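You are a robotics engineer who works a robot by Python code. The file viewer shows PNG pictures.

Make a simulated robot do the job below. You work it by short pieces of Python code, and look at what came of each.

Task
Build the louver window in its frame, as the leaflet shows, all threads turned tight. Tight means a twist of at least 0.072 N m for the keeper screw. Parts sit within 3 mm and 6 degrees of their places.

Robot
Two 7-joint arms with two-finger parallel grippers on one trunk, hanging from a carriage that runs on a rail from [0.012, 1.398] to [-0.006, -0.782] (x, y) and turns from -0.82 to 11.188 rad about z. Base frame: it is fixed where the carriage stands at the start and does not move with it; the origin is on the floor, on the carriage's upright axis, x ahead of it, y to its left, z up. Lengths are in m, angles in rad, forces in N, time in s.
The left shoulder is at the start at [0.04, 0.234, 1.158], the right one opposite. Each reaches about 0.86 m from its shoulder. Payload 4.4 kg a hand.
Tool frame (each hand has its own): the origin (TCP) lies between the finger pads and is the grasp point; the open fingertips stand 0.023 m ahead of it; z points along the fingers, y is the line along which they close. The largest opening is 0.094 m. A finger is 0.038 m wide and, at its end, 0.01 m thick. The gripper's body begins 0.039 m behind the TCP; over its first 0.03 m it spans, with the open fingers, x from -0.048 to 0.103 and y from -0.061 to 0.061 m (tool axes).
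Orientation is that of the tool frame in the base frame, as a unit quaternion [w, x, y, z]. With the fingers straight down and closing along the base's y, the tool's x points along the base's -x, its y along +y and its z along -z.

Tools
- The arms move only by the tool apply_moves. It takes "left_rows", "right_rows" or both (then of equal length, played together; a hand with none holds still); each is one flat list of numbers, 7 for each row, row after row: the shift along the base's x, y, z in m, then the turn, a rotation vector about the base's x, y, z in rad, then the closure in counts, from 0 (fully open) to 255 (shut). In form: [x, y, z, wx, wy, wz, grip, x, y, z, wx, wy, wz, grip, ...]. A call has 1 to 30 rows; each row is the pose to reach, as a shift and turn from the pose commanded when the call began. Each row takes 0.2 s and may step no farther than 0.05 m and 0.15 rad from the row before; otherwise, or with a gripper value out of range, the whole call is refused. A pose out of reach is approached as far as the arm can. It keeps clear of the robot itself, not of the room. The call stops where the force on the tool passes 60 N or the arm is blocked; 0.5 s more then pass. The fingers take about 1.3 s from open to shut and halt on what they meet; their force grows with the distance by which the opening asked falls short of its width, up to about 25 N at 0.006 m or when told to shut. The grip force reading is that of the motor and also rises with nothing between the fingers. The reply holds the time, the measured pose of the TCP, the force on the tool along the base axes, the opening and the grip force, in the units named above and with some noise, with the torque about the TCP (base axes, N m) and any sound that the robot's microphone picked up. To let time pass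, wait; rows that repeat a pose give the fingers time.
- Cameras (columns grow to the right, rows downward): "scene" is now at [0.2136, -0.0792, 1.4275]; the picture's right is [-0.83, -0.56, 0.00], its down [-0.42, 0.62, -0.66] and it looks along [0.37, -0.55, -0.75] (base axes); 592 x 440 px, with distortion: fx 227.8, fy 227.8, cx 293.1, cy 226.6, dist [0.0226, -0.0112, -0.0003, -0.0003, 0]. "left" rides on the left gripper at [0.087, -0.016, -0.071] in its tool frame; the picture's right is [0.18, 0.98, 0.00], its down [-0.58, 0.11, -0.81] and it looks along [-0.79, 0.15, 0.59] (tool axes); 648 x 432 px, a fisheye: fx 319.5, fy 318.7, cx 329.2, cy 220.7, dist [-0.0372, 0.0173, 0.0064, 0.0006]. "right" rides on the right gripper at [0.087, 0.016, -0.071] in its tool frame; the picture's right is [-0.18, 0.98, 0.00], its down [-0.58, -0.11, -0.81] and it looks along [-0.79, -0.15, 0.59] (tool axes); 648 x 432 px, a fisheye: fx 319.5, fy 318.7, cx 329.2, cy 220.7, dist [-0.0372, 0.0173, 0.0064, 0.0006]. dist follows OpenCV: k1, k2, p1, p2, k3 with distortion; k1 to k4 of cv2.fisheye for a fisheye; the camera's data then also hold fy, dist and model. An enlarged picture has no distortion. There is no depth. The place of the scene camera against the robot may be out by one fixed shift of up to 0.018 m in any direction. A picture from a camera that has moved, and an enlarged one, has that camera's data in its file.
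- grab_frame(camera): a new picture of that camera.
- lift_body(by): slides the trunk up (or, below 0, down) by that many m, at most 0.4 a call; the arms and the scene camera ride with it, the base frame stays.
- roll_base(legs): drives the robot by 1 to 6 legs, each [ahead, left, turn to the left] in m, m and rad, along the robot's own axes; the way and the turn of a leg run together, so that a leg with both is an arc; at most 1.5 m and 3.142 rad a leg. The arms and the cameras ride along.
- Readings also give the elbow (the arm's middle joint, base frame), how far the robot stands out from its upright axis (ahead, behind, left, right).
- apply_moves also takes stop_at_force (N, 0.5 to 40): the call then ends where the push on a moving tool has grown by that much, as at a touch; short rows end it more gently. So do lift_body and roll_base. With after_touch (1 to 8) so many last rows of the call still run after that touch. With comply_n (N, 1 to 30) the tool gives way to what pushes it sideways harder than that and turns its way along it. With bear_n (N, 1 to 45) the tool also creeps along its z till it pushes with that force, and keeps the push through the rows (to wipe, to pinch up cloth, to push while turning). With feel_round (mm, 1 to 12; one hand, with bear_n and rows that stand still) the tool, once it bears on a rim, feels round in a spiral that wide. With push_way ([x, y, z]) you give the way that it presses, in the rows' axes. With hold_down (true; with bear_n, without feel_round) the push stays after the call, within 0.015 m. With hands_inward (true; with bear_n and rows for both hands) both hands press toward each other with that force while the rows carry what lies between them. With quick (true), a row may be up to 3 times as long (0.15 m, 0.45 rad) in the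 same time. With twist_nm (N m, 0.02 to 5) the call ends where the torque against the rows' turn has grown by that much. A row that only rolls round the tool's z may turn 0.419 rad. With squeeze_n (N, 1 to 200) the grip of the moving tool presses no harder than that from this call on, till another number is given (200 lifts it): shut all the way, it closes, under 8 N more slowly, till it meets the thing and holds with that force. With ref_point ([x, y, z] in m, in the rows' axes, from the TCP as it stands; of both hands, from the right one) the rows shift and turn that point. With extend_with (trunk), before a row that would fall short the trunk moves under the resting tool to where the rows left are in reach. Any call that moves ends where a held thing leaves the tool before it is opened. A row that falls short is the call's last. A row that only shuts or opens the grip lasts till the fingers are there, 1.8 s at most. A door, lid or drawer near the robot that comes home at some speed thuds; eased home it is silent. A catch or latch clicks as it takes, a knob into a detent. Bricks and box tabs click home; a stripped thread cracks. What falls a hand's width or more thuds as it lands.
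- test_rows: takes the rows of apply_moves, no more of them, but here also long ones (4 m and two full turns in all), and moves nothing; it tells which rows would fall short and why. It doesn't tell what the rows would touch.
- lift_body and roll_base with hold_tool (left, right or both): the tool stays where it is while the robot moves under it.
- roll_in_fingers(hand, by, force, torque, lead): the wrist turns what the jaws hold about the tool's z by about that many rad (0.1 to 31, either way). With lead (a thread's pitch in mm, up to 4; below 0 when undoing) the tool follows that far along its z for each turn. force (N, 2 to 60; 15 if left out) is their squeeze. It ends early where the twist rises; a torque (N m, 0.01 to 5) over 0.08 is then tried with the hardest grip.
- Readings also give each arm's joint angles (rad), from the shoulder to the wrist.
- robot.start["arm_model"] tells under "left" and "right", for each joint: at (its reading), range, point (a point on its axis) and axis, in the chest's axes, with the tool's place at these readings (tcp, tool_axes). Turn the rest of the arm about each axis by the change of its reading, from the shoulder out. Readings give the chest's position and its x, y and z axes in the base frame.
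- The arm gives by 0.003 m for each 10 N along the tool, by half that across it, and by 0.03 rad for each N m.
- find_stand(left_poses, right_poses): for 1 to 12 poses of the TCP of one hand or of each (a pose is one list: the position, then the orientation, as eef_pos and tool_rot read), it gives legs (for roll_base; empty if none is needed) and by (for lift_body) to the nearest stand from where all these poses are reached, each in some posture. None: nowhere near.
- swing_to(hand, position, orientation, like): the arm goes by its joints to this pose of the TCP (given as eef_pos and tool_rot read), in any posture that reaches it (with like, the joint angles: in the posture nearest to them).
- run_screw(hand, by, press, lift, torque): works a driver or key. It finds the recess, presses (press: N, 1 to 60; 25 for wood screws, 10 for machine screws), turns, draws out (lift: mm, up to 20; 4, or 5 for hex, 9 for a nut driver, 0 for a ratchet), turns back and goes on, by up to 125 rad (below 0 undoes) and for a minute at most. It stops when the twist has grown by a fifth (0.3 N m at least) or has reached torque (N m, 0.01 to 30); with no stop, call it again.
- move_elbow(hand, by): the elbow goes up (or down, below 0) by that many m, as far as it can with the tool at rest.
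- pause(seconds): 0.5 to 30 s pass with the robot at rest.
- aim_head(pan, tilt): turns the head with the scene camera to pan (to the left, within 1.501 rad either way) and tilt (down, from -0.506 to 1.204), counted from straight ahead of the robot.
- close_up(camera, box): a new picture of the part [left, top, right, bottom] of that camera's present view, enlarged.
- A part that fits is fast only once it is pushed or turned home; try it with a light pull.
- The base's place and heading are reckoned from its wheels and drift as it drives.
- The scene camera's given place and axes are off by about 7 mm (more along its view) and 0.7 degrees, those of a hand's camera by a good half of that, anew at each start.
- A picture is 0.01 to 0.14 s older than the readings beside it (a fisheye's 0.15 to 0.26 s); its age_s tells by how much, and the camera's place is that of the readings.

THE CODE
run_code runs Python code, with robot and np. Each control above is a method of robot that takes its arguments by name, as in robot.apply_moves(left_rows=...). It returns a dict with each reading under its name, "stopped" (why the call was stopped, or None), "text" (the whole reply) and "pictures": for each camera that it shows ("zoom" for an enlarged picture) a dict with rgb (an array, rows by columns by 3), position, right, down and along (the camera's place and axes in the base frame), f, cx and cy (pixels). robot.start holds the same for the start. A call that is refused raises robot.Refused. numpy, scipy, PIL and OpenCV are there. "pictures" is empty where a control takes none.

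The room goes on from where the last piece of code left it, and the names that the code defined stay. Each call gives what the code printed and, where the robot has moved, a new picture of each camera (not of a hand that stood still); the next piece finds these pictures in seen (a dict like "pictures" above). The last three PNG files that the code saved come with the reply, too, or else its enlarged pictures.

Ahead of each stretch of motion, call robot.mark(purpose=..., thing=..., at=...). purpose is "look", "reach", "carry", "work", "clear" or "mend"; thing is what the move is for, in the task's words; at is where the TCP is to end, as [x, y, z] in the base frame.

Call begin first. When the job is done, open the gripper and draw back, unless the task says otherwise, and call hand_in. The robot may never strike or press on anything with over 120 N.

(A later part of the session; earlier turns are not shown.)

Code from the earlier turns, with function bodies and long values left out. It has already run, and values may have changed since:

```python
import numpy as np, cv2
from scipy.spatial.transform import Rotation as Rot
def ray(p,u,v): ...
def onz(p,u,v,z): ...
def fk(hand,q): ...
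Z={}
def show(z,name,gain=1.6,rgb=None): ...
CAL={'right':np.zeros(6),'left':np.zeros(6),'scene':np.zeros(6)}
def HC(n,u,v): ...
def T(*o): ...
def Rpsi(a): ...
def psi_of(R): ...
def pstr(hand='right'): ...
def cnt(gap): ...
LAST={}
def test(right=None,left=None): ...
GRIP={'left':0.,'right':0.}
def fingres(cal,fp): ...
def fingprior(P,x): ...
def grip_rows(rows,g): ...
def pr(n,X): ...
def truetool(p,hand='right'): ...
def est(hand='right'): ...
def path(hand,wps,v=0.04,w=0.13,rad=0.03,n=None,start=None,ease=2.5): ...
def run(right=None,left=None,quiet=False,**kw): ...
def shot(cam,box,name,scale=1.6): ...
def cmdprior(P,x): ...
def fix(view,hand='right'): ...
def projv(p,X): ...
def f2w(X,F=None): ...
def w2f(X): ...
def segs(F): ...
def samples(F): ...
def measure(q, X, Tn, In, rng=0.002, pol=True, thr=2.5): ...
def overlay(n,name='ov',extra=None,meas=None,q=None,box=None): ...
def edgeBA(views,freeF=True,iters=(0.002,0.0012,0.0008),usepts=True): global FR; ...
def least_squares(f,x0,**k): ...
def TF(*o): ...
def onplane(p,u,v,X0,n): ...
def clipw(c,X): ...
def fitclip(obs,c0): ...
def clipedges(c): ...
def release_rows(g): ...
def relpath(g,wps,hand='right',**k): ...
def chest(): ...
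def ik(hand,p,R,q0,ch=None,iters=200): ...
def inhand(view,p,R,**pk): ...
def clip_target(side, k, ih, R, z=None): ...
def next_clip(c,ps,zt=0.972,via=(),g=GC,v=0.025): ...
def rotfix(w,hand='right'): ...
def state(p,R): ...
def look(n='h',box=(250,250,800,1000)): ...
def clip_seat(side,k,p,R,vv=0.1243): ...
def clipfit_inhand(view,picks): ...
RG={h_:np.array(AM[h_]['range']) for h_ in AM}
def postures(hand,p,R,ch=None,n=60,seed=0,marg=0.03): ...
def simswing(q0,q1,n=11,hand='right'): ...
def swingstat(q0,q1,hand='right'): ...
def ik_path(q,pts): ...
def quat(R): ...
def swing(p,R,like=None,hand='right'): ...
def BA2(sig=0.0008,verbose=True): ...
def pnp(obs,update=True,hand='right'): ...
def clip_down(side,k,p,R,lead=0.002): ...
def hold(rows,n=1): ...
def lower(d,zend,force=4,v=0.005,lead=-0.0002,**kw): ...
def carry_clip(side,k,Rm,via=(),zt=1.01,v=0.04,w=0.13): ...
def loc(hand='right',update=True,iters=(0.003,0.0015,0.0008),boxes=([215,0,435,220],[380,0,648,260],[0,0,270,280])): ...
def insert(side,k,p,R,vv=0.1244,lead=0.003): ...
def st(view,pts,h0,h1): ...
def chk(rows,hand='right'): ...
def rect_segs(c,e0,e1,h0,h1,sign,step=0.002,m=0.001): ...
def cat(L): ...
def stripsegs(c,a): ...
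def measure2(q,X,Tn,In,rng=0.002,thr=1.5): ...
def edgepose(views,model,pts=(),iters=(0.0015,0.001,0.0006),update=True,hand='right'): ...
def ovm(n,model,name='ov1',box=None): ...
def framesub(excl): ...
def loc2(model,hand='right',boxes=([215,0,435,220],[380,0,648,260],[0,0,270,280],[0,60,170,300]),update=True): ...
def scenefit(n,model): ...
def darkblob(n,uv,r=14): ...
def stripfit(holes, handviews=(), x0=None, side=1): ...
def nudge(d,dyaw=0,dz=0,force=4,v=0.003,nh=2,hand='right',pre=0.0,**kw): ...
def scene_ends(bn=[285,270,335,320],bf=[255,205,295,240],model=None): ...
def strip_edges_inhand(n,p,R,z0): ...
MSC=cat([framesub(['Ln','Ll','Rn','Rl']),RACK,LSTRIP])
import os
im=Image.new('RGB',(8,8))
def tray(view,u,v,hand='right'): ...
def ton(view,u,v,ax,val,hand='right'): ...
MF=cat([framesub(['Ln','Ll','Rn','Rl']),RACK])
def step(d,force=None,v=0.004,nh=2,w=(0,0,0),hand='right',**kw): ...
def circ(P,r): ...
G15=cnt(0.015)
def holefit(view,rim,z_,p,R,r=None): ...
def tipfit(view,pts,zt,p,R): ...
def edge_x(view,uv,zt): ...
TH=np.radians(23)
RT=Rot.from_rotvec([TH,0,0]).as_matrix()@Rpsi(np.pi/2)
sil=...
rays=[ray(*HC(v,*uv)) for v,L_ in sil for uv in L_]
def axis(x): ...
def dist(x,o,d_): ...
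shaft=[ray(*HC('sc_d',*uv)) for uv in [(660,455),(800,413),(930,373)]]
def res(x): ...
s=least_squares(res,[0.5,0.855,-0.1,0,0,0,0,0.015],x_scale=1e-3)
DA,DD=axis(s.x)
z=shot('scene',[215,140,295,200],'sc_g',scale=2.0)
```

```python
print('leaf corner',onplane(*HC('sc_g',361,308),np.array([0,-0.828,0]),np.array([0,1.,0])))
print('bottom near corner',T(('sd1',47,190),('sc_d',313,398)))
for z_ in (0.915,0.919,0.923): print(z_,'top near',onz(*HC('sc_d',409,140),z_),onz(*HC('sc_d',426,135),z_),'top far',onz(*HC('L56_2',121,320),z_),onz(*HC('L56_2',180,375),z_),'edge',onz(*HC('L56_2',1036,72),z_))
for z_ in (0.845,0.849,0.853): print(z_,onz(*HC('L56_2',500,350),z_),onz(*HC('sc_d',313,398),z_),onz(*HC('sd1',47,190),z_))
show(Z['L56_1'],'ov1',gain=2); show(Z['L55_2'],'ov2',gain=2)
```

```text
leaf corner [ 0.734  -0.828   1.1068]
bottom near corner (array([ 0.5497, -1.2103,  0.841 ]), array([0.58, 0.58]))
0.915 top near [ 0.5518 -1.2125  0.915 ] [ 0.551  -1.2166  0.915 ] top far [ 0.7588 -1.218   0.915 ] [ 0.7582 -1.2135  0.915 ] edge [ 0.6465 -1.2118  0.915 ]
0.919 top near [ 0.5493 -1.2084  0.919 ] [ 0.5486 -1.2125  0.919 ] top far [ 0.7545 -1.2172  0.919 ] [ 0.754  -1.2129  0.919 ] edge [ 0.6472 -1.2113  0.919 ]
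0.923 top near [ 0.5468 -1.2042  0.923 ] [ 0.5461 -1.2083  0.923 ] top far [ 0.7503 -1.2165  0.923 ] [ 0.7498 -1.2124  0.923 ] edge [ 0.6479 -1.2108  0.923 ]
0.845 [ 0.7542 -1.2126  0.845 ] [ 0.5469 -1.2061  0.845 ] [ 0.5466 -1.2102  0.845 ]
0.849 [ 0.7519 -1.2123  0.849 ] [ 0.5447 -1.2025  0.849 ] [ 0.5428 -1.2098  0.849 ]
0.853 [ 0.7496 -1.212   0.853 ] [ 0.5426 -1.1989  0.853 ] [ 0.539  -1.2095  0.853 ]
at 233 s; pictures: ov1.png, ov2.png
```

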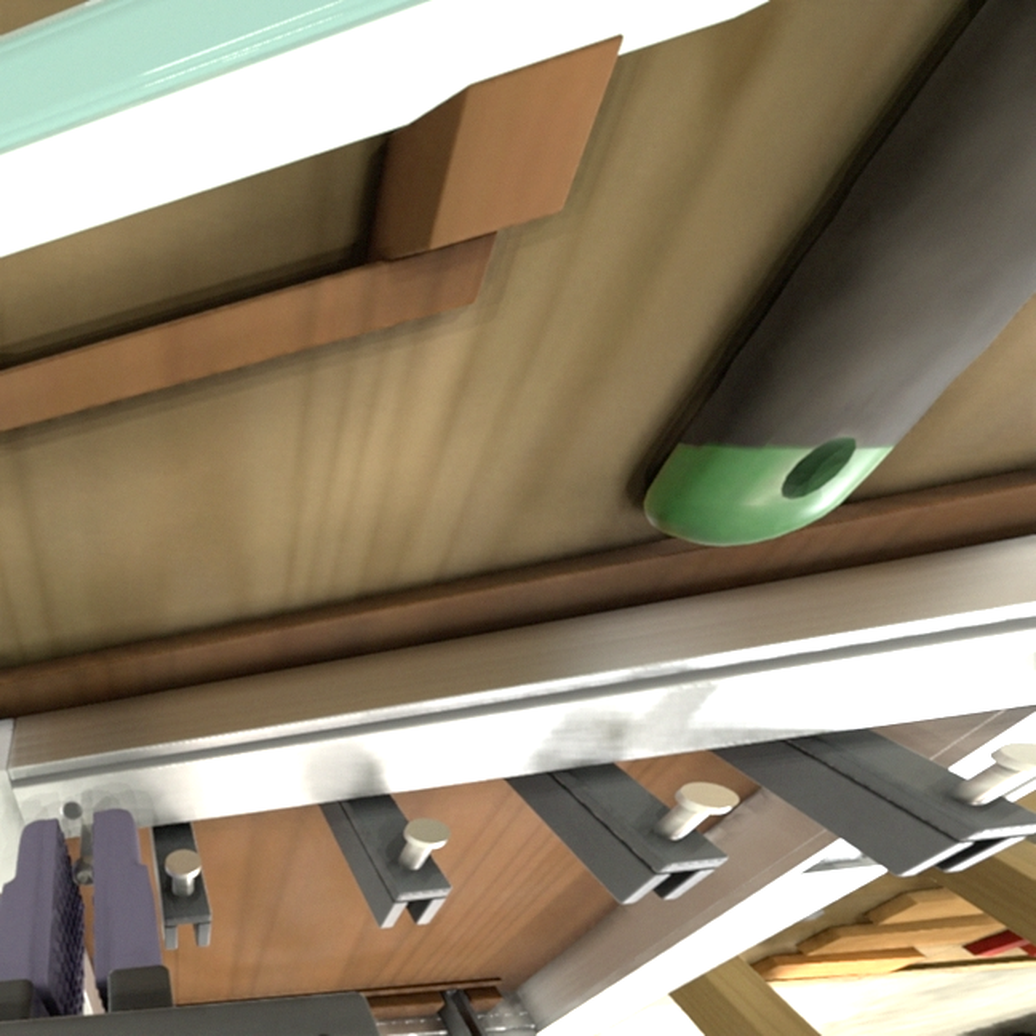

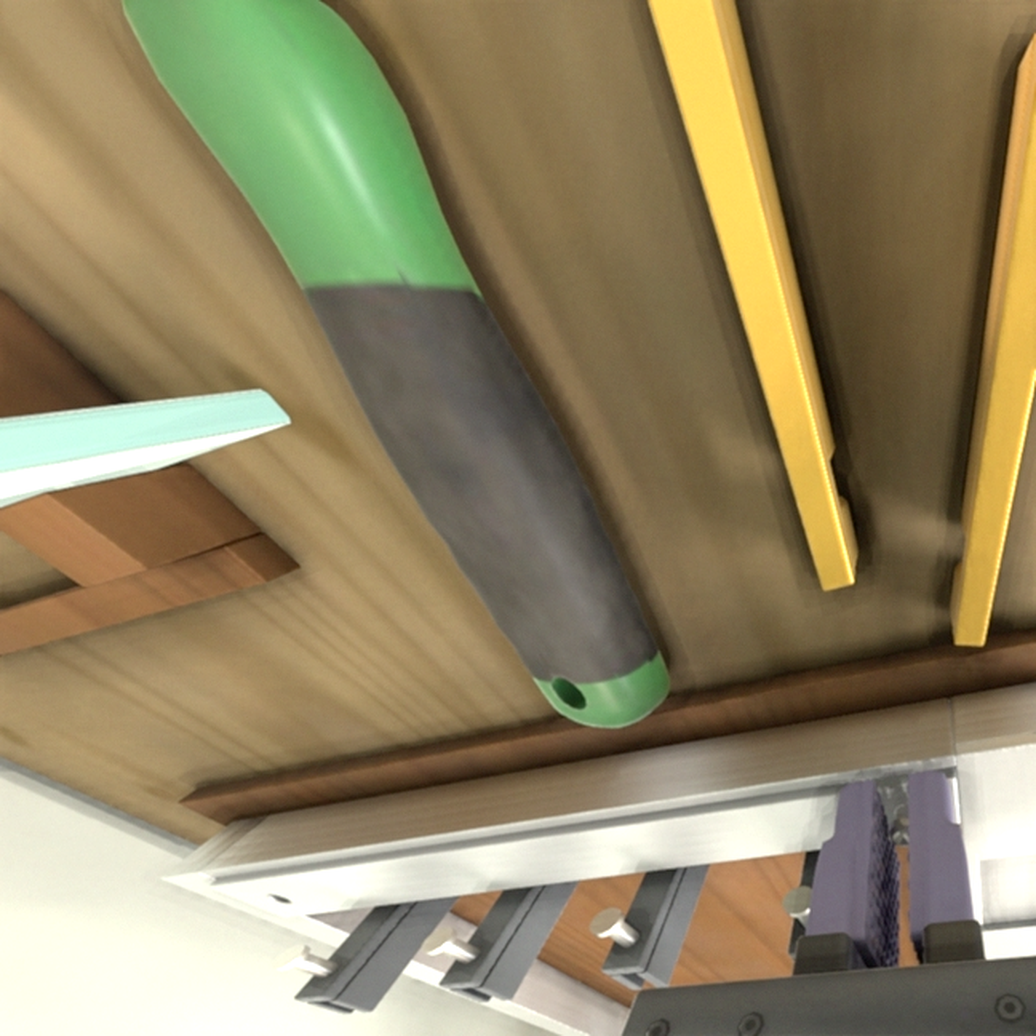

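```python
def Rtilt(az,th): # tool z leans from straight down toward azimuth az by th; camera on the near/lower side
    ax=np.array([np.sin(az),-np.cos(az),0]); return Rot.from_rotvec(ax*th).as_matrix()@Rpsi(az)
def Rup(az,th):   # same, camera on the upper side
    ax=np.array([np.sin(az),-np.cos(az),0]); return Rot.from_rotvec(ax*th).as_matrix()@Rpsi(az+np.pi)
print(np.round(Rtilt(np.pi/2,TH)-RT,6).max(), Rup(-np.pi/2,np.pi/2).round(2))
def track(hand,q,poses,n=12):
    c,Rc=chest(); x,Rx,_,_=fk(hand,q); p0=Rc@x+c; R0=Rc@Rx
    for p1,R1 in poses:
        w=Rot.from_matrix(R1@R0.T).as_rotvec()
        for t in np.linspace(0,1,n+1)[1:]: q,el=ik(hand,p0+(np.array(p1)-p0)*t,Rot.from_rotvec(w*t).as_matrix()@R0,q)
        rg=RG[hand]; print('  ',np.round(q,2),np.round(el,3),'margin %.2f'%np.minimum(q-rg[:,0],rg[:,1]-q).min()); p0,R0=np.array(p1),R1
    return q
qr=np.array(LAST['r']['right_joint angles']); ql=np.array(LAST['r']['left_joint angles'])
for az in (1.0,np.pi/2,2.0):
  for c_ in ([0.47,-0.60],[0.5,-0.55]):
    print('az',az,c_)
    track('right',qr,[([0.509,-1.166,0.98],Rpsi(1.4)),([0.509,-1.166,0.866],Rpsi(1.4)),([0.5,-1.1,1.08],Rpsi(1.4)),([*c_,1.085],Rtilt(az,1.52)),([*c_,1.085],Rpsi(az))])
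    print(' left'); track('left',ql,[([*c_,0.975],Rup(az+np.pi,np.pi/2))])
```

```text
0.0 [[-0. -1.  0.]
 [-0. -0. -1.]
 [ 1. -0. -0.]]
az 1.0 [0.47, -0.6]
   [ 1.16  1.91 -1.41  1.83  1.64 -1.32 -1.05] [ 0.202 -1.246  1.221] margin 0.65
   [ 1.09  1.8  -1.65  1.74  1.59 -1.01 -1.03] [ 0.241 -1.237  1.201] margin 0.77
   [ 1.24  1.89 -1.15  1.98  1.71 -1.63 -0.85] [ 0.208 -1.245  1.22 ] margin 0.38
   [ 0.97  0.96 -1.21  2.43 -0.12 -0.85  1.31] [ 0.434 -1.056  1.052] margin 0.08
   [ 1.63  0.63 -1.44  1.95  1.67 -1.7   0.76] [ 0.501 -0.922  1.201] margin 0.30
 left
   [ 1.1  -0.03 -1.29  0.89  2.59 -1.7   1.49] [ 0.254 -0.35   1.017] margin 0.28
az 1.0 [0.5, -0.55]
   [ 1.16  1.91 -1.41  1.83  1.64 -1.32 -1.05] [ 0.202 -1.246  1.221] margin 0.65
   [ 1.09  1.8  -1.65  1.74  1.59 -1.01 -1.03] [ 0.241 -1.237  1.201] margin 0.77
   [ 1.24  1.89 -1.15  1.98  1.71 -1.63 -0.85] [ 0.208 -1.245  1.22 ] margin 0.38
   [ 0.93  0.79 -1.11  2.27 -0.03 -0.82  1.16] [ 0.446 -1.003  1.02 ] margin 0.24
   [ 1.56  0.49 -1.37  1.74  1.6  -1.77  0.68] [ 0.504 -0.87   1.182] margin 0.24
 left
   [ 1.17 -0.1  -1.27  0.58  2.59 -1.91  1.4 ] [ 0.27  -0.37   1.041] margin 0.09
az 1.5707963267948966 [0.47, -0.6]
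   [ 1.16  1.91 -1.41  1.83  1.64 -1.32 -1.05] [ 0.202 -1.246  1.221] margin 0.65
   [ 1.09  1.8  -1.65  1.74  1.59 -1.01 -1.03] [ 0.241 -1.237  1.201] margin 0.77
   [ 1.24  1.89 -1.15  1.98  1.71 -1.63 -0.85] [ 0.208 -1.245  1.22 ] margin 0.38
   [ 1.17  1.08 -1.38  2.21  1.84 -0.04 -0.51] [ 0.433 -1.086  1.106] margin 0.30
   [ 2.49  0.22 -2.61  1.95  2.46 -0.8  -0.29] [ 0.379 -0.835  1.455] margin -0.04
 left
   [ 0.93  0.22 -1.18  1.4   2.43 -0.98  1.67] [ 0.185 -0.277  0.966] margin 0.43
az 1.5707963267948966 [0.5, -0.55]
   [ 1.16  1.91 -1.41  1.83  1.64 -1.32 -1.05] [ 0.202 -1.246  1.221] margin 0.65
   [ 1.09  1.8  -1.65  1.74  1.59 -1.01 -1.03] [ 0.241 -1.237  1.201] margin 0.77
   [ 1.24  1.89 -1.15  1.98  1.71 -1.63 -0.85] [ 0.208 -1.245  1.22 ] margin 0.38
   [ 1.15  0.92 -1.3   2.06  1.69 -0.11 -0.38] [ 0.457 -1.036  1.084] margin 0.46
   [ 1.81  0.5  -1.69  1.74  1.77 -1.53  0.08] [ 0.496 -0.877  1.255] margin 0.48
 left
   [ 0.98  0.22 -1.15  1.23  2.5  -1.13  1.61] [ 0.194 -0.272  0.982] margin 0.37
az 2.0 [0.47, -0.6]
   [ 1.16  1.91 -1.41  1.83  1.64 -1.32 -1.05] [ 0.202 -1.246  1.221] margin 0.65
   [ 1.09  1.8  -1.65  1.74  1.59 -1.01 -1.03] [ 0.241 -1.237  1.201] margin 0.77
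   [ 1.24  1.89 -1.15  1.98  1.71 -1.63 -0.85] [ 0.208 -1.245  1.22 ] margin 0.38
   [ 1.06  0.98 -1.16  1.98  2.68 -0.65 -1.37] [ 0.441 -1.059  1.075] margin 0.18
   [ 1.96  0.61 -1.86  1.95  1.85 -1.4  -0.3 ] [ 0.483 -0.923  1.294] margin 0.57
 left
   [ 0.85  0.33 -1.2   1.69  2.14 -0.43  1.93] [ 0.146 -0.252  0.946] margin 0.72
az 2.0 [0.5, -0.55]
   [ 1.16  1.91 -1.41  1.83  1.64 -1.32 -1.05] [ 0.202 -1.246  1.221] margin 0.65
   [ 1.09  1.8  -1.65  1.74  1.59 -1.01 -1.03] [ 0.241 -1.237  1.201] margin 0.77
   [ 1.24  1.89 -1.15  1.98  1.71 -1.63 -0.85] [ 0.208 -1.245  1.22 ] margin 0.38
   [ 1.04  0.81 -1.08  1.81  2.54 -0.71 -1.26] [ 0.459 -1.003  1.05 ] margin 0.33
   [ 1.89  0.49 -1.81  1.74  1.84 -1.44 -0.37] [ 0.49  -0.875  1.28 ] margin 0.56
 left
   [ 0.86  0.34 -1.12  1.55  2.28 -0.57  1.8 ] [ 0.147 -0.245  0.954] margin 0.58
at 233 s; pictures: none, as the robot has not moved
```

```python
PSD=float(np.arctan2(-DD[1],-DD[0])); GD=cnt(0.052)
pk=DA+DD*(-0.035); pk[2]=0.866; print(pk,PSD)
e,_=est()
robot.mark(purpose='reach',thing='screwdriver',at=[float(x) for x in pk])
tg=pk+[-0.003,0,0.042]
rows=path('right',[(e+[0,-0.015,0.06],RT,G15),([0.66,-0.95,0.99],RT,cnt(0.025)),([tg[0],tg[1],0.975],PSD,GD),(tg,PSD,GD)],v=0.04,rad=0.025)
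chk(rows); run(hold(rows,2))
p,R=loc2(MF); show(Z[LAST['names'][1]],'ov2'); ovm(LAST['names'][0],MF,'ov1'); ovm(LAST['names'][2],MF,'ov3')
```

```text
[ 0.5093 -1.1656  0.866 ] 1.4007274576731599
14 every row is in reach
right est [ 0.5063 -1.1656  0.908 ] psi 1.4007 | rep-est [-0.989   5.4027  0.808 ] [-1.7916 -1.8644  3.4312] 
   F [0.8, -0.1, 0.5] T [-0.02, -0.01, 0.0] gap 0.0519 0.2 q [1.112, 1.854, -1.578, 1.812, 1.588, -1.105, -1.014]
L66 n [8, 109, 58, 61] med 0.2971624013999599 true [ 0.5047 -1.161   0.9086] psi 1.4056 [0.0004 0.0002] -est [-1.6607  4.6086  0.573 ] -rep [-0.7 -0.8 -0.2]
at 237 s; pictures: scene, right, ov2.png, ov1.png, ov3.png
```

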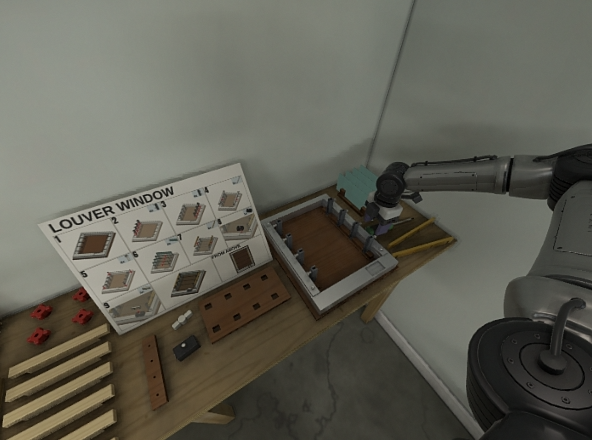

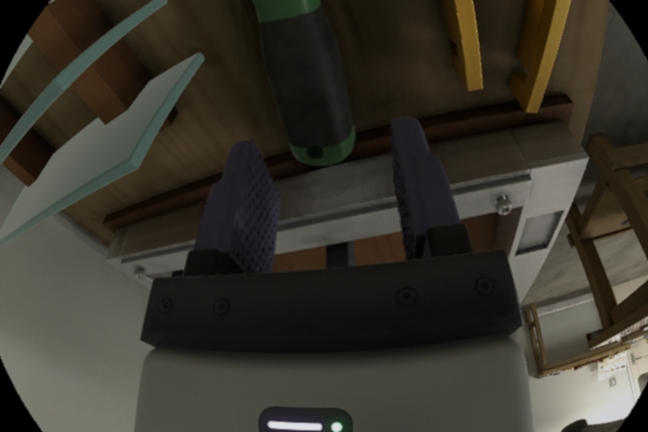

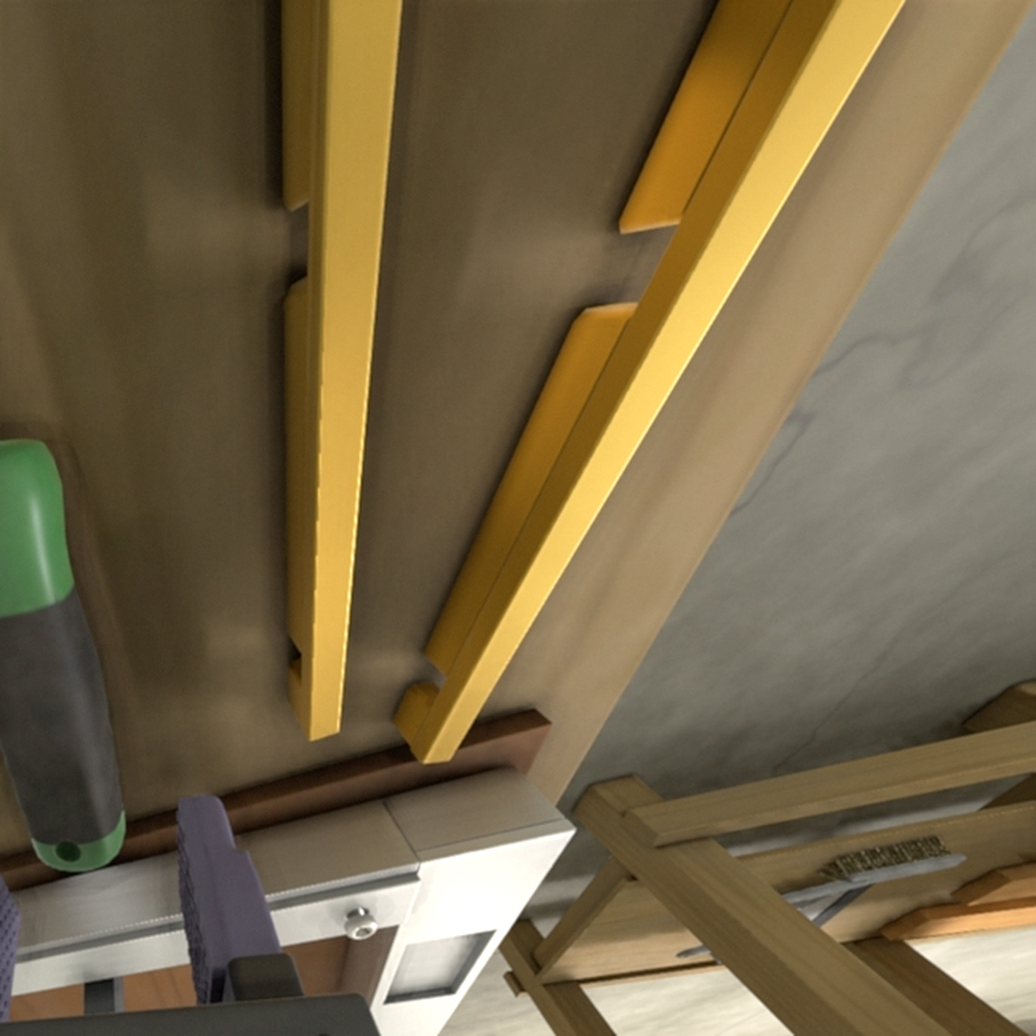

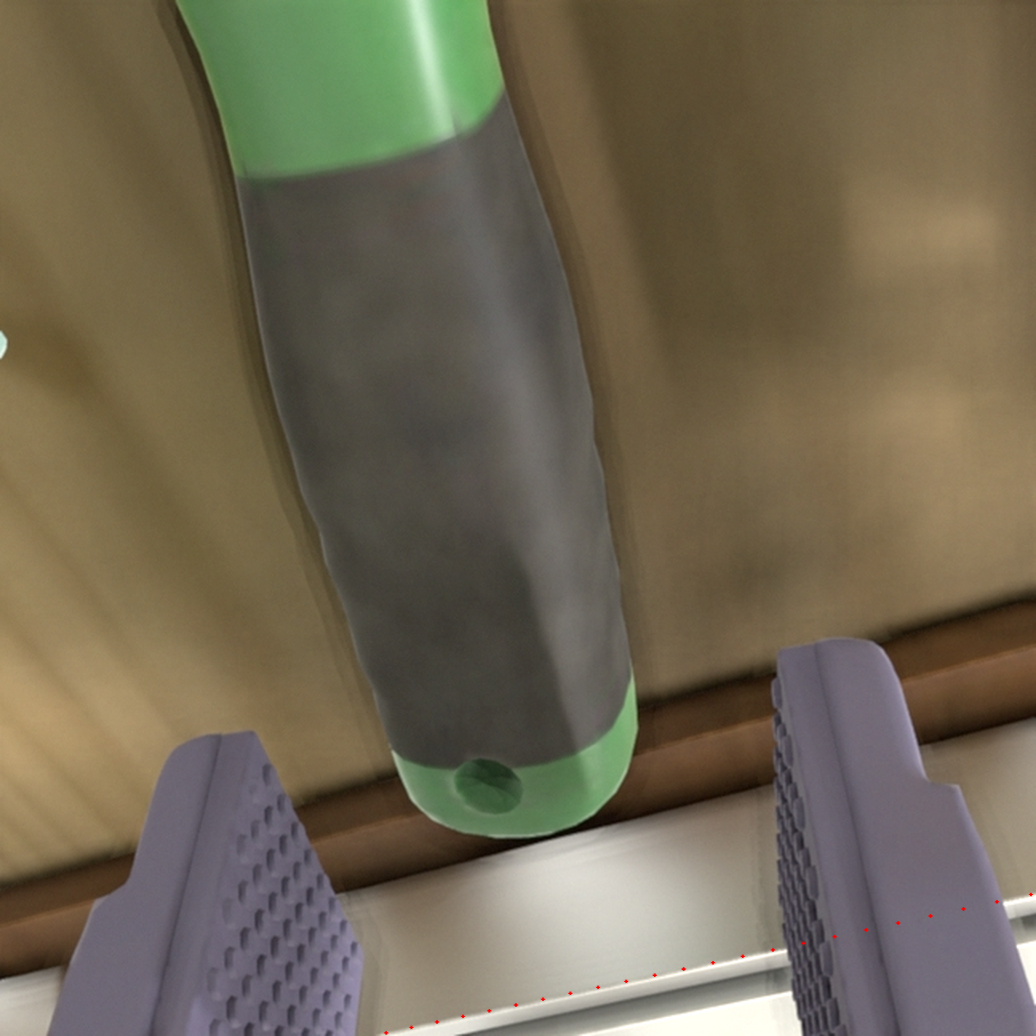

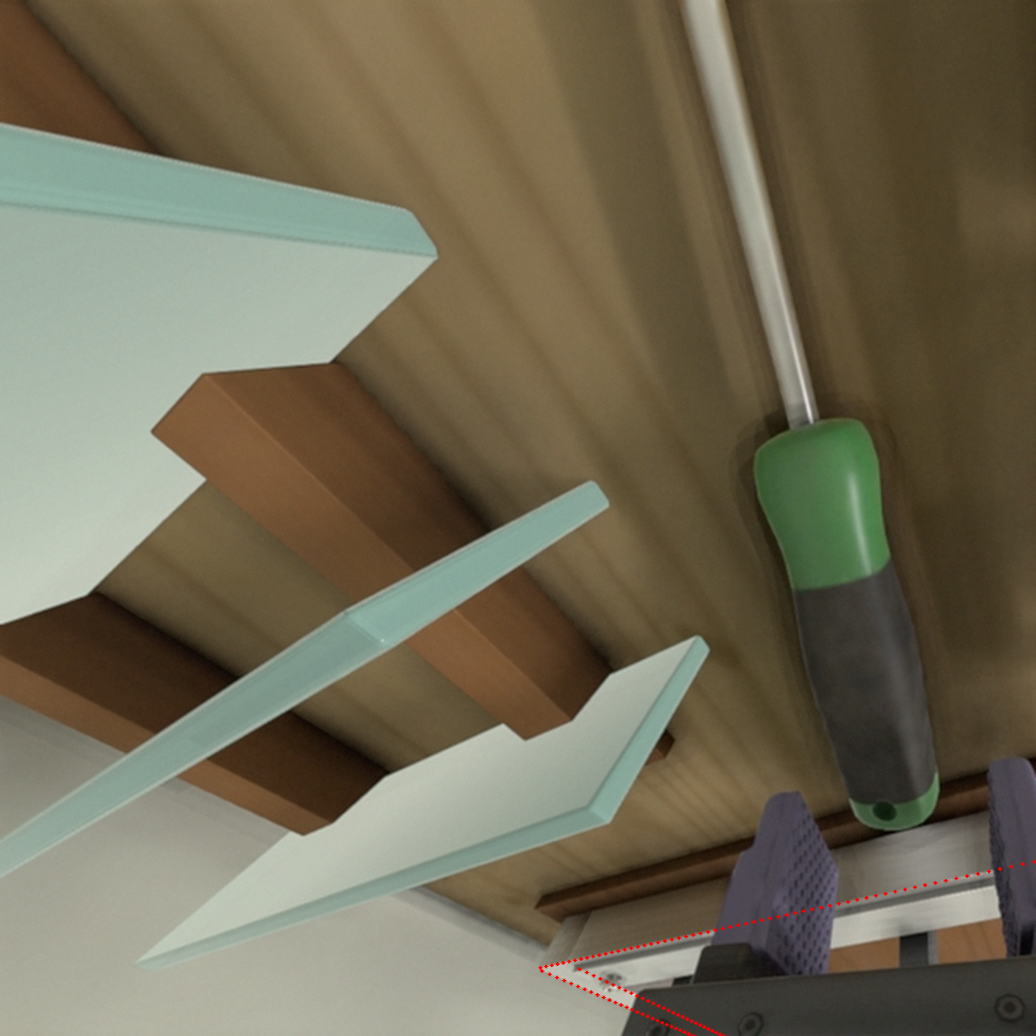

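```python
sil+=[('L66_0',[(238,178),(260,330),(300,480),(350,630),(392,752),(505,92),(560,255),(594,410),(612,540),(633,675)]),('L55_2',[(303,288),(360,400),(430,520),(533,678),(481,293),(560,430),(610,545),(659,652)])]
rays=[ray(*HC(v,*uv)) for v,L_ in sil for uv in L_]
shaft=[ray(*HC('sc_d',*uv)) for uv in [(660,455),(800,413),(930,373)]]+[ray(*HC('L66_2',*uv)) for uv in [(802,415),(752,205),(703,5)]]
s=least_squares(res,s.x,x_scale=1e-3,loss='soft_l1',f_scale=0.0005); DA,DD=axis(s.x); print(DA,DD,s.x[4:],np.round(s.fun*1000,1))
print('hang hole',T(('sd1',578,710),('sd2',743,632),('sc_d',289,513),('L66_0',488,787)))
for nm,v,uv in [('rear1','sd1',(665,775)),('rear2','sd2',(585,736)),('rear3','L66_0',(530,837)),('front','sc_d',(650,458)),('front','L66_2',(805,425)),('shaftend','L66_2',(703,0))]: print(nm,np.round(dist(s.x,*ray(*HC(v,*uv))),4))
PSD=float(np.arctan2(-DD[1],-DD[0])); pk=DA+DD*(-0.035); print(pk,PSD)
im.save('s.png')
```

```text
[ 0.5037 -1.2     0.8522] [-0.1637 -0.9835 -0.077 ] [-0.0054 -0.0087 -0.0044  0.016 ] [ 0.1  0.5  0.5 -0.3  0.3  0.  -0.5  0.1  0.   0.1  0.1  0.2  0.2  0.4
 -0.  -0.4  0.1 -0.3  0.3  0.7 -1.2 -0.7 -0.6 -0.1 -0.5  0.1  0.5  1.5
 -0.5 -0.1 -0.   0.  -0.2 -0.4 -0.1 -0.  -0.2 -0.2  0.4  0.1  0.2  0.2
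 -0.2  0.1 -0.6  0.1  0.6  0.3  0.1  0.3  0.1  0.1]
hang hole (array([ 0.5134, -1.1558,  0.8704]), array([0.44, 0.3 , 0.91, 0.42]))
rear1 [ 0.005  -0.0624]
rear2 [ 0.0003 -0.0605]
rear3 [ 0.0017 -0.0676]
front [0.0006 0.0538]
front [0.0002 0.042 ]
shaftend [0.0001 0.0813]
[ 0.5094 -1.1656  0.8549] 1.405890975828509
at 237 s; pictures: s.png
```

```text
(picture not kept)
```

```python
e,_=est(); d=np.array([pk[0],pk[1],0.8662])-e; g=GRIP['right']
rows=np.array([[d[0]*0.7,d[1]*0.7,-0.004,0,0,0,g],[d[0],d[1],-0.014,0,0,0,g],[d[0],d[1],-0.027,0,0,0,g],[d[0],d[1],-0.037,0,0,0,g],[d[0],d[1],d[2],0,0,0,g]])
r=run(grip_rows(hold(rows,1),255))
PICK=(est()[0].copy(),est()[1].copy(),np.array(r['right_eef_pos']),r['right_joint angles'])
p,R=loc2(MF,update=False); show(Z[LAST['names'][2]],'ov3')
shot('scene',[230,170,410,330],'sc_b',scale=1.0); scenefit('sc_b',MSC)
z=shot('scene',[365,190,445,250],'sc_d2',scale=2.0); z['shot']=Z['sc_b']['shot']; show(z,'sc_d2',gain=1.8); os.remove('sc_b.png')
```

```text
right est [ 0.5094 -1.1656  0.8662] psi 1.4007 | rep-est [ 0.7713  0.043  -0.0988] [-0.6189 -1.7256  2.3863] 
   F [-0.7, -0.6, 0.6] T [0.01, 0.02, -0.05] gap 0.0328 24.8 q [1.068, 1.787, -1.651, 1.735, 1.585, -0.99, -1.03]
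L67 n [0, 22, 0, 26] med 0.4098328037025697 true [ 0.5089 -1.1659  0.8649] psi 1.4041 [ 0.0025 -0.0002] -est [-0.5457 -0.329  -1.2689] -rep [-1.3 -0.4 -1.2]
scene n 678 med px 0.09834006867293117 [-1.522  -2.0564  0.444  -3.6507  2.6293 -0.9086]
at 239 s; pictures: scene, right, ov3.png, sc_d2.png
```

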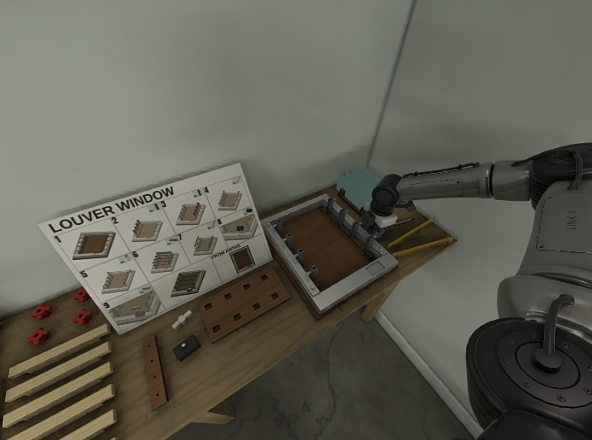

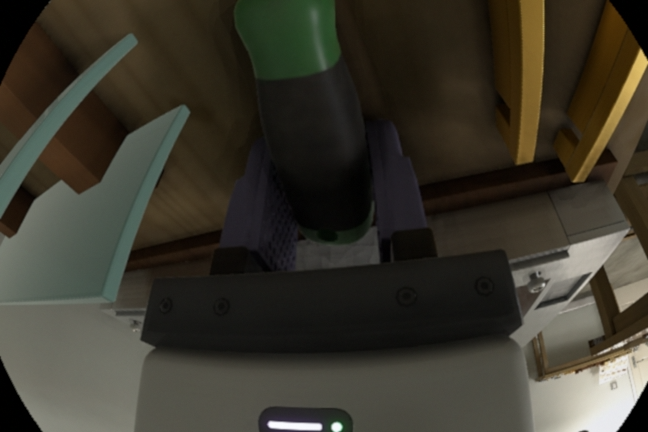

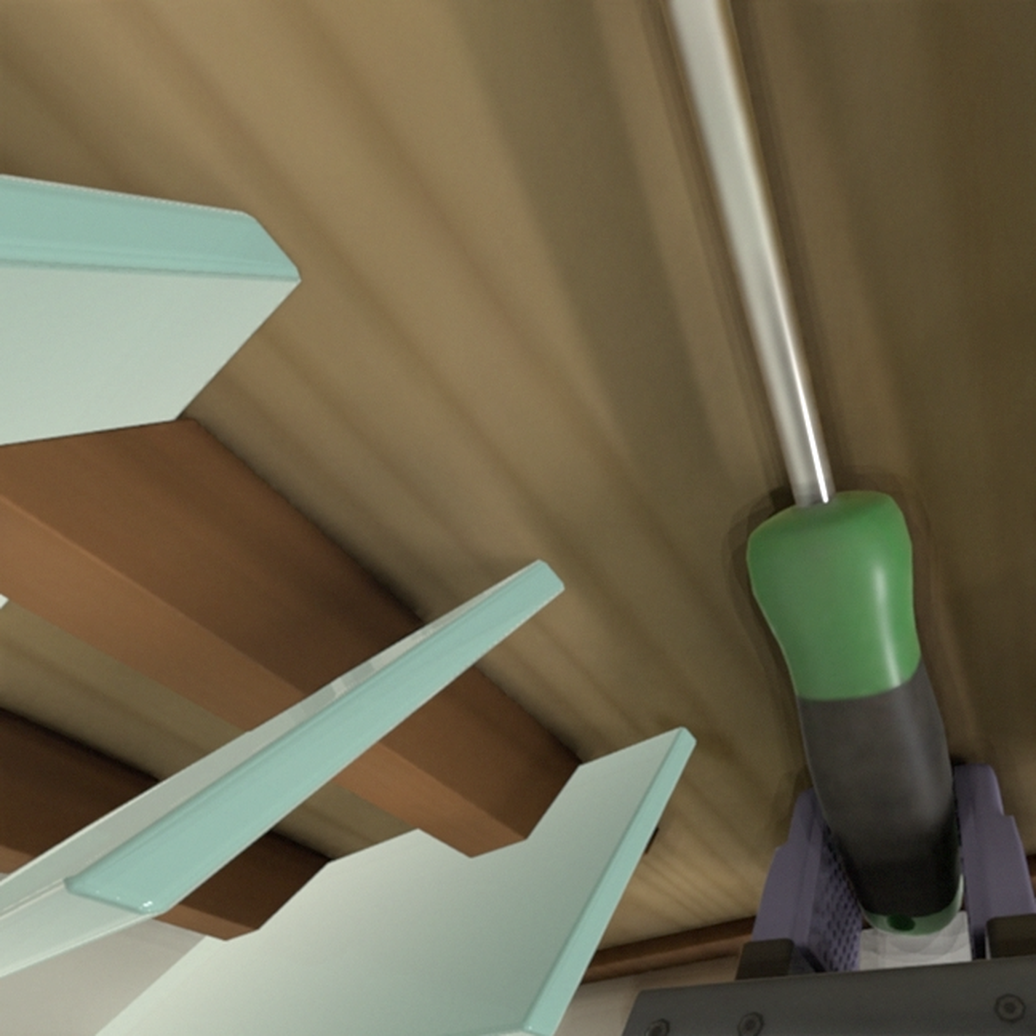

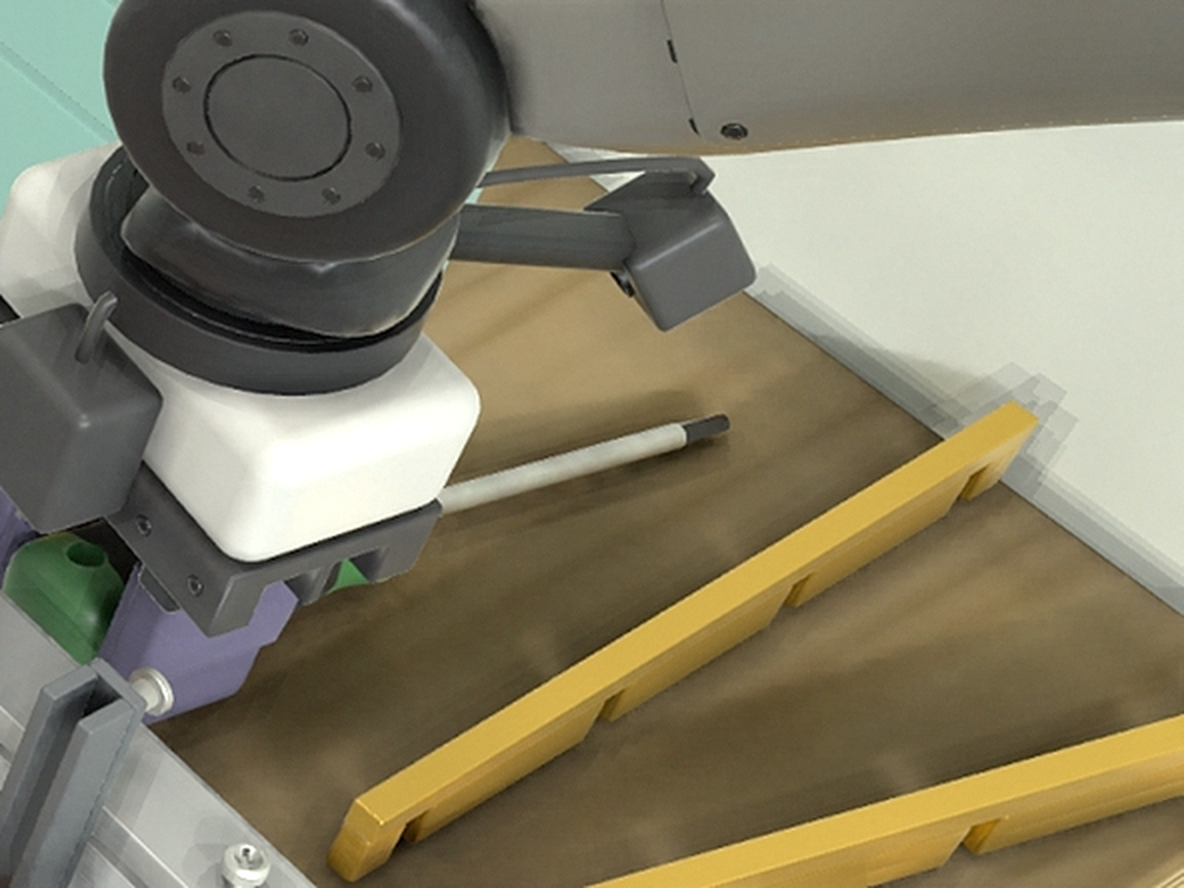

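```python
print('tip',dist(s.x,*ray(*HC('sc_d2',730,421))),'black start',dist(s.x,*ray(*HC('sc_d2',686,433))), onz(*HC('sc_d2',730,421),0.842))
AZ=1.1; DEL=0.07; RH=Rtilt(AZ,np.pi/2-DEL); RL=Rup(-np.pi/2,np.pi/2)
AX=np.array([0.49,-0.57]); ZH=1.12
hp=np.r_[AX,ZH]-RH@np.array([0,0,0.0105]); print(hp)
e,_=est()
robot.mark(purpose='carry',thing='screwdriver',at=[float(x) for x in hp])
wr=[(e+[0,0,0.13],PSD,255),([0.50,-0.97,1.10],Rtilt(1.25,0.45),255),(hp,RH,255)]
lp=np.array([AX[0],AX[1]+0.065,ZH-0.112]); GL=cnt(0.04)
wl=[([0.42,-0.36,1.05],None,None),(lp,RL,GL)]
Rm=Rot.from_rotvec(Rot.from_matrix(RL@est('left')[1].T).as_rotvec()*0.7).as_matrix()@est('left')[1]
wl=[([0.44,-0.37,1.04],Rm,cnt(0.06)),(lp,RL,GL)]
rr=path('right',wr,v=0.04,w=0.12,rad=0.05); rl=path('left',wl,v=0.04,w=0.12,rad=0.05,n=len(rr)); print(len(rr),np.abs(np.diff(rl[:,3:6],axis=0)).max())
test(right=rr,left=rl)
```

```text
tip (np.float64(0.001312660737719468), np.float64(0.1507105699623844)) black start (np.float64(0.0011116068687716339), np.float64(0.13660305213170046)) [ 0.4771 -1.3457  0.842 ]
[ 0.4852 -0.5793  1.1207]
21 0.07481859178224981
every row is in reach
at 239 s; pictures: scene
```

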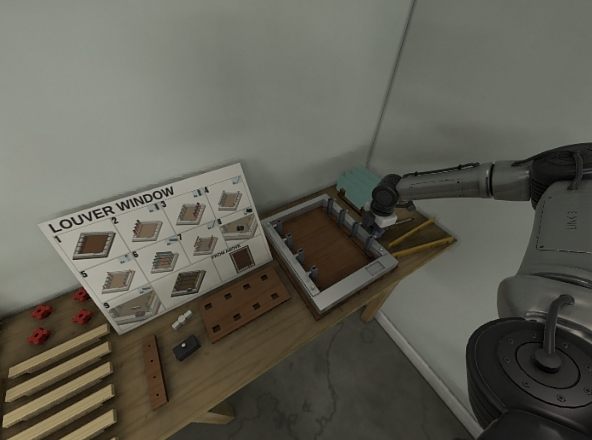

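```python
r=run(right=hold(rr,1),left=hold(rl,1))
shot('left',[150,0,500,330],'l1'); shot('right',[150,0,500,330],'r1')
```

```text
right est [ 0.4852 -0.5793  1.1207] psi 1.1000 | rep-est [ 0.5893 -0.0141 -0.5478] [-5.0846 -3.6243 -3.0711] 
   F [0.0, -0.3, -1.1] T [-0.01, 0.0, -0.01] gap 0.0328 25.3 q [1.002, 0.908, -1.08, 2.363, 0.175, -0.749, 1.1]
left est [ 0.49  -0.505  1.008] psi 0.9584 | rep-est [-0.3954  0.1878  0.0835] [ 2.4862 -2.5157 -4.4396] 
   F [0.1, 0.0, 0.5] T [0.01, 0.0, 0.05] gap 0.0398 0.0 q [0.993, 0.312, -1.086, 1.307, 2.496, -1.183, 1.677]
at 244 s; pictures: scene, right, left, l1.png, r1.png
```

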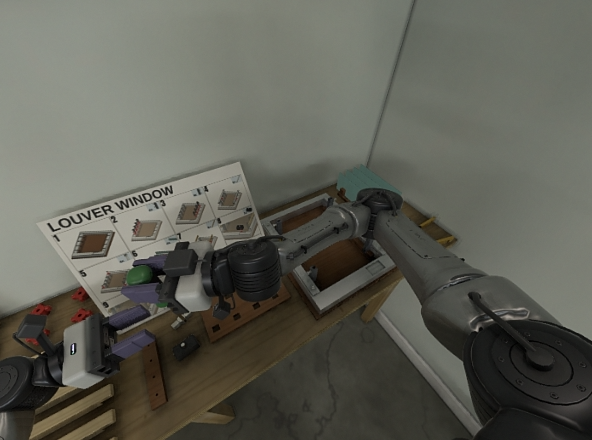

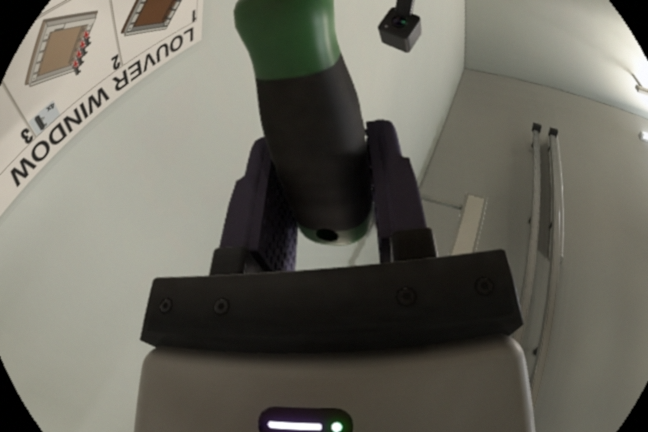

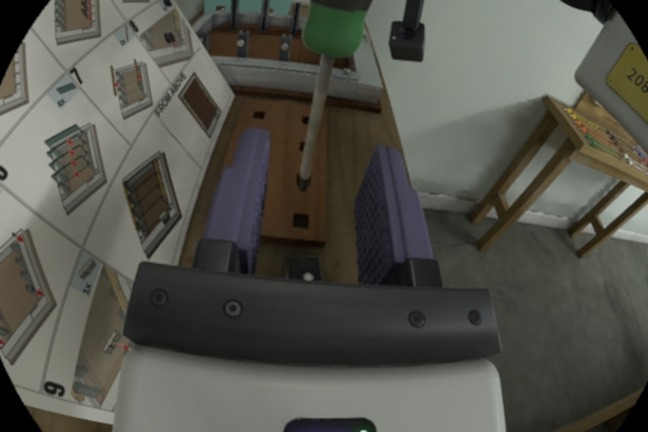

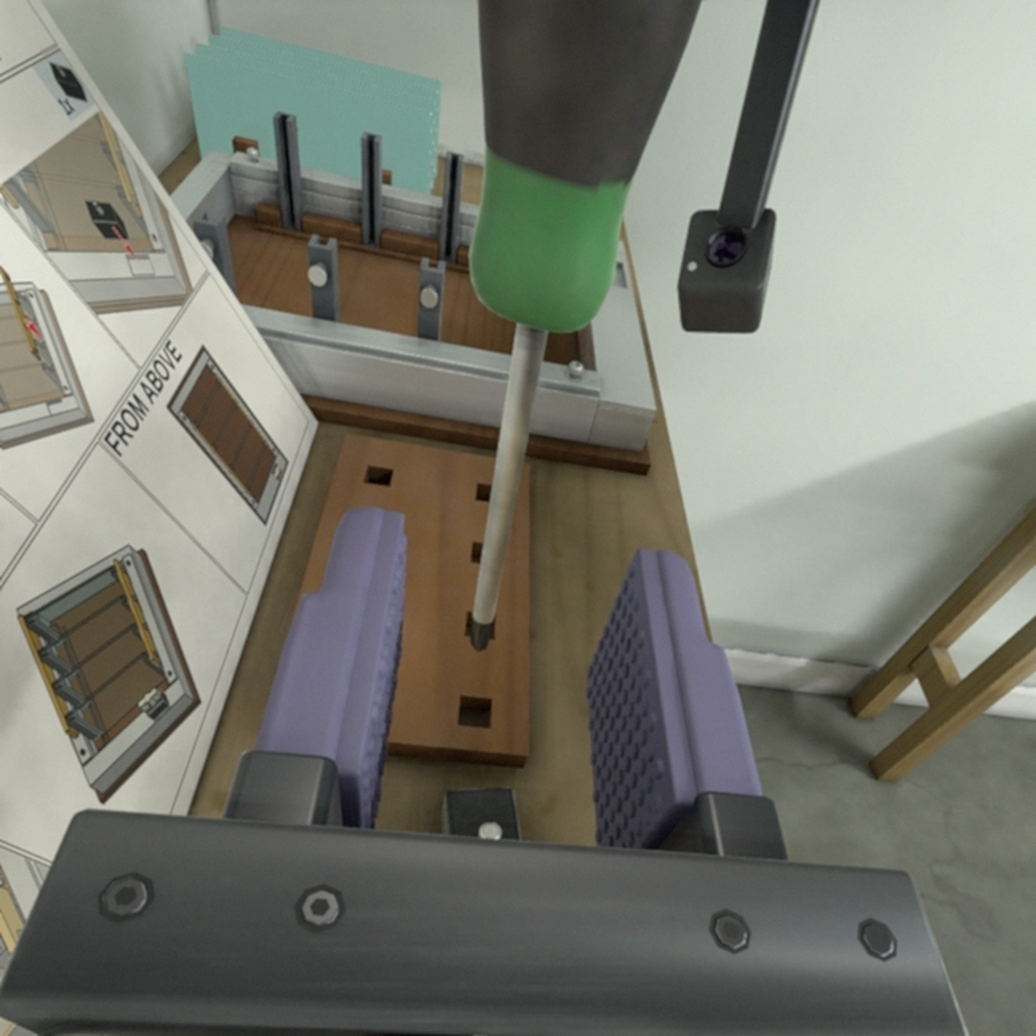

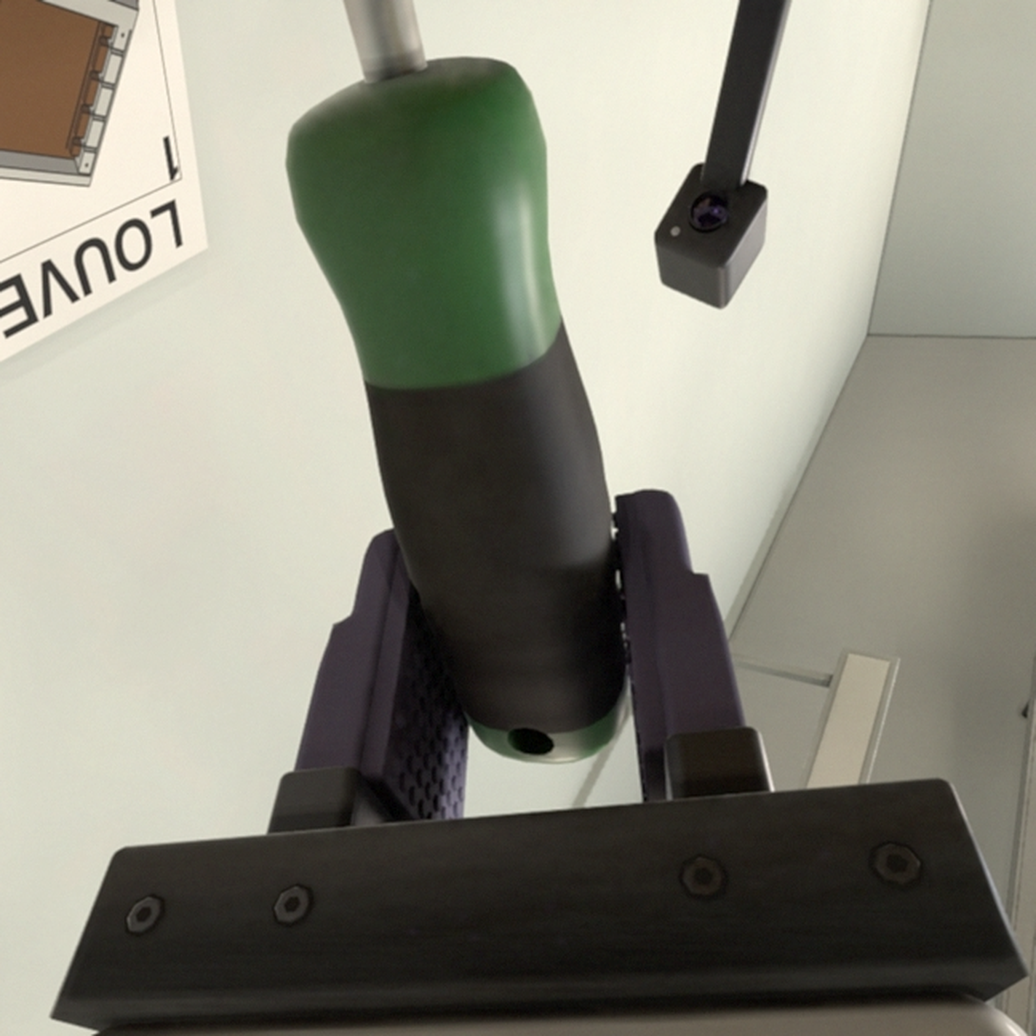

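```python
print(CAL)
for nm,uv,zt in [('fingerL',(404,514),0.0245),('fingerR',(640,552),0.0245),('shaft top',(531,331),0.065),('shaft mid',(506,490),0.065),('black',(484,622),0.065),('tip',(479,649),0.065)]: print(nm,ton('l1',*uv,2,zt,hand='left')*1000)
shot('scene',[230,170,410,330],'sc_b',scale=1.0); scenefit('sc_b',MSC); os.remove('sc_b.png')
z=shot('scene',[95,250,215,345],'sc_h',scale=2.0); z['shot']=Z['sc_b']['shot']; show(z,'sc_h',gain=1.8)
shot('left',[170,0,300,100],'l2'); show(Z['l2'],'l2',gain=1.3)
shot('left',[200,20,400,260],'l3')
```

```text
{'right': array([ 0.0005, -0.0009, -0.0032, -0.0126, -0.0019,  0.0009]), 'left': array([ 0.0026, -0.001 , -0.0012, -0.0032,  0.0026,  0.0081]), 'scene': array([ 0.0031,  0.0015,  0.0166, -0.0024,  0.0101,  0.008 ])}
fingerL [ 13.3397 -21.8932  24.5   ]
fingerR [12.4386 20.7712 24.5   ]
shaft top [28.8804 -2.2762 65.    ]
shaft mid [-7.5706 -1.7305 65.    ]
black [-53.1509  -1.4065  65.    ]
tip [-65.1945  -1.4717  65.    ]
scene n 499 med px 0.07808649919706387 [-0.9744 -2.5669  0.428  -4.2317  1.8233 -0.4606]
at 244 s; pictures: sc_h.png, l2.png, l3.png
```

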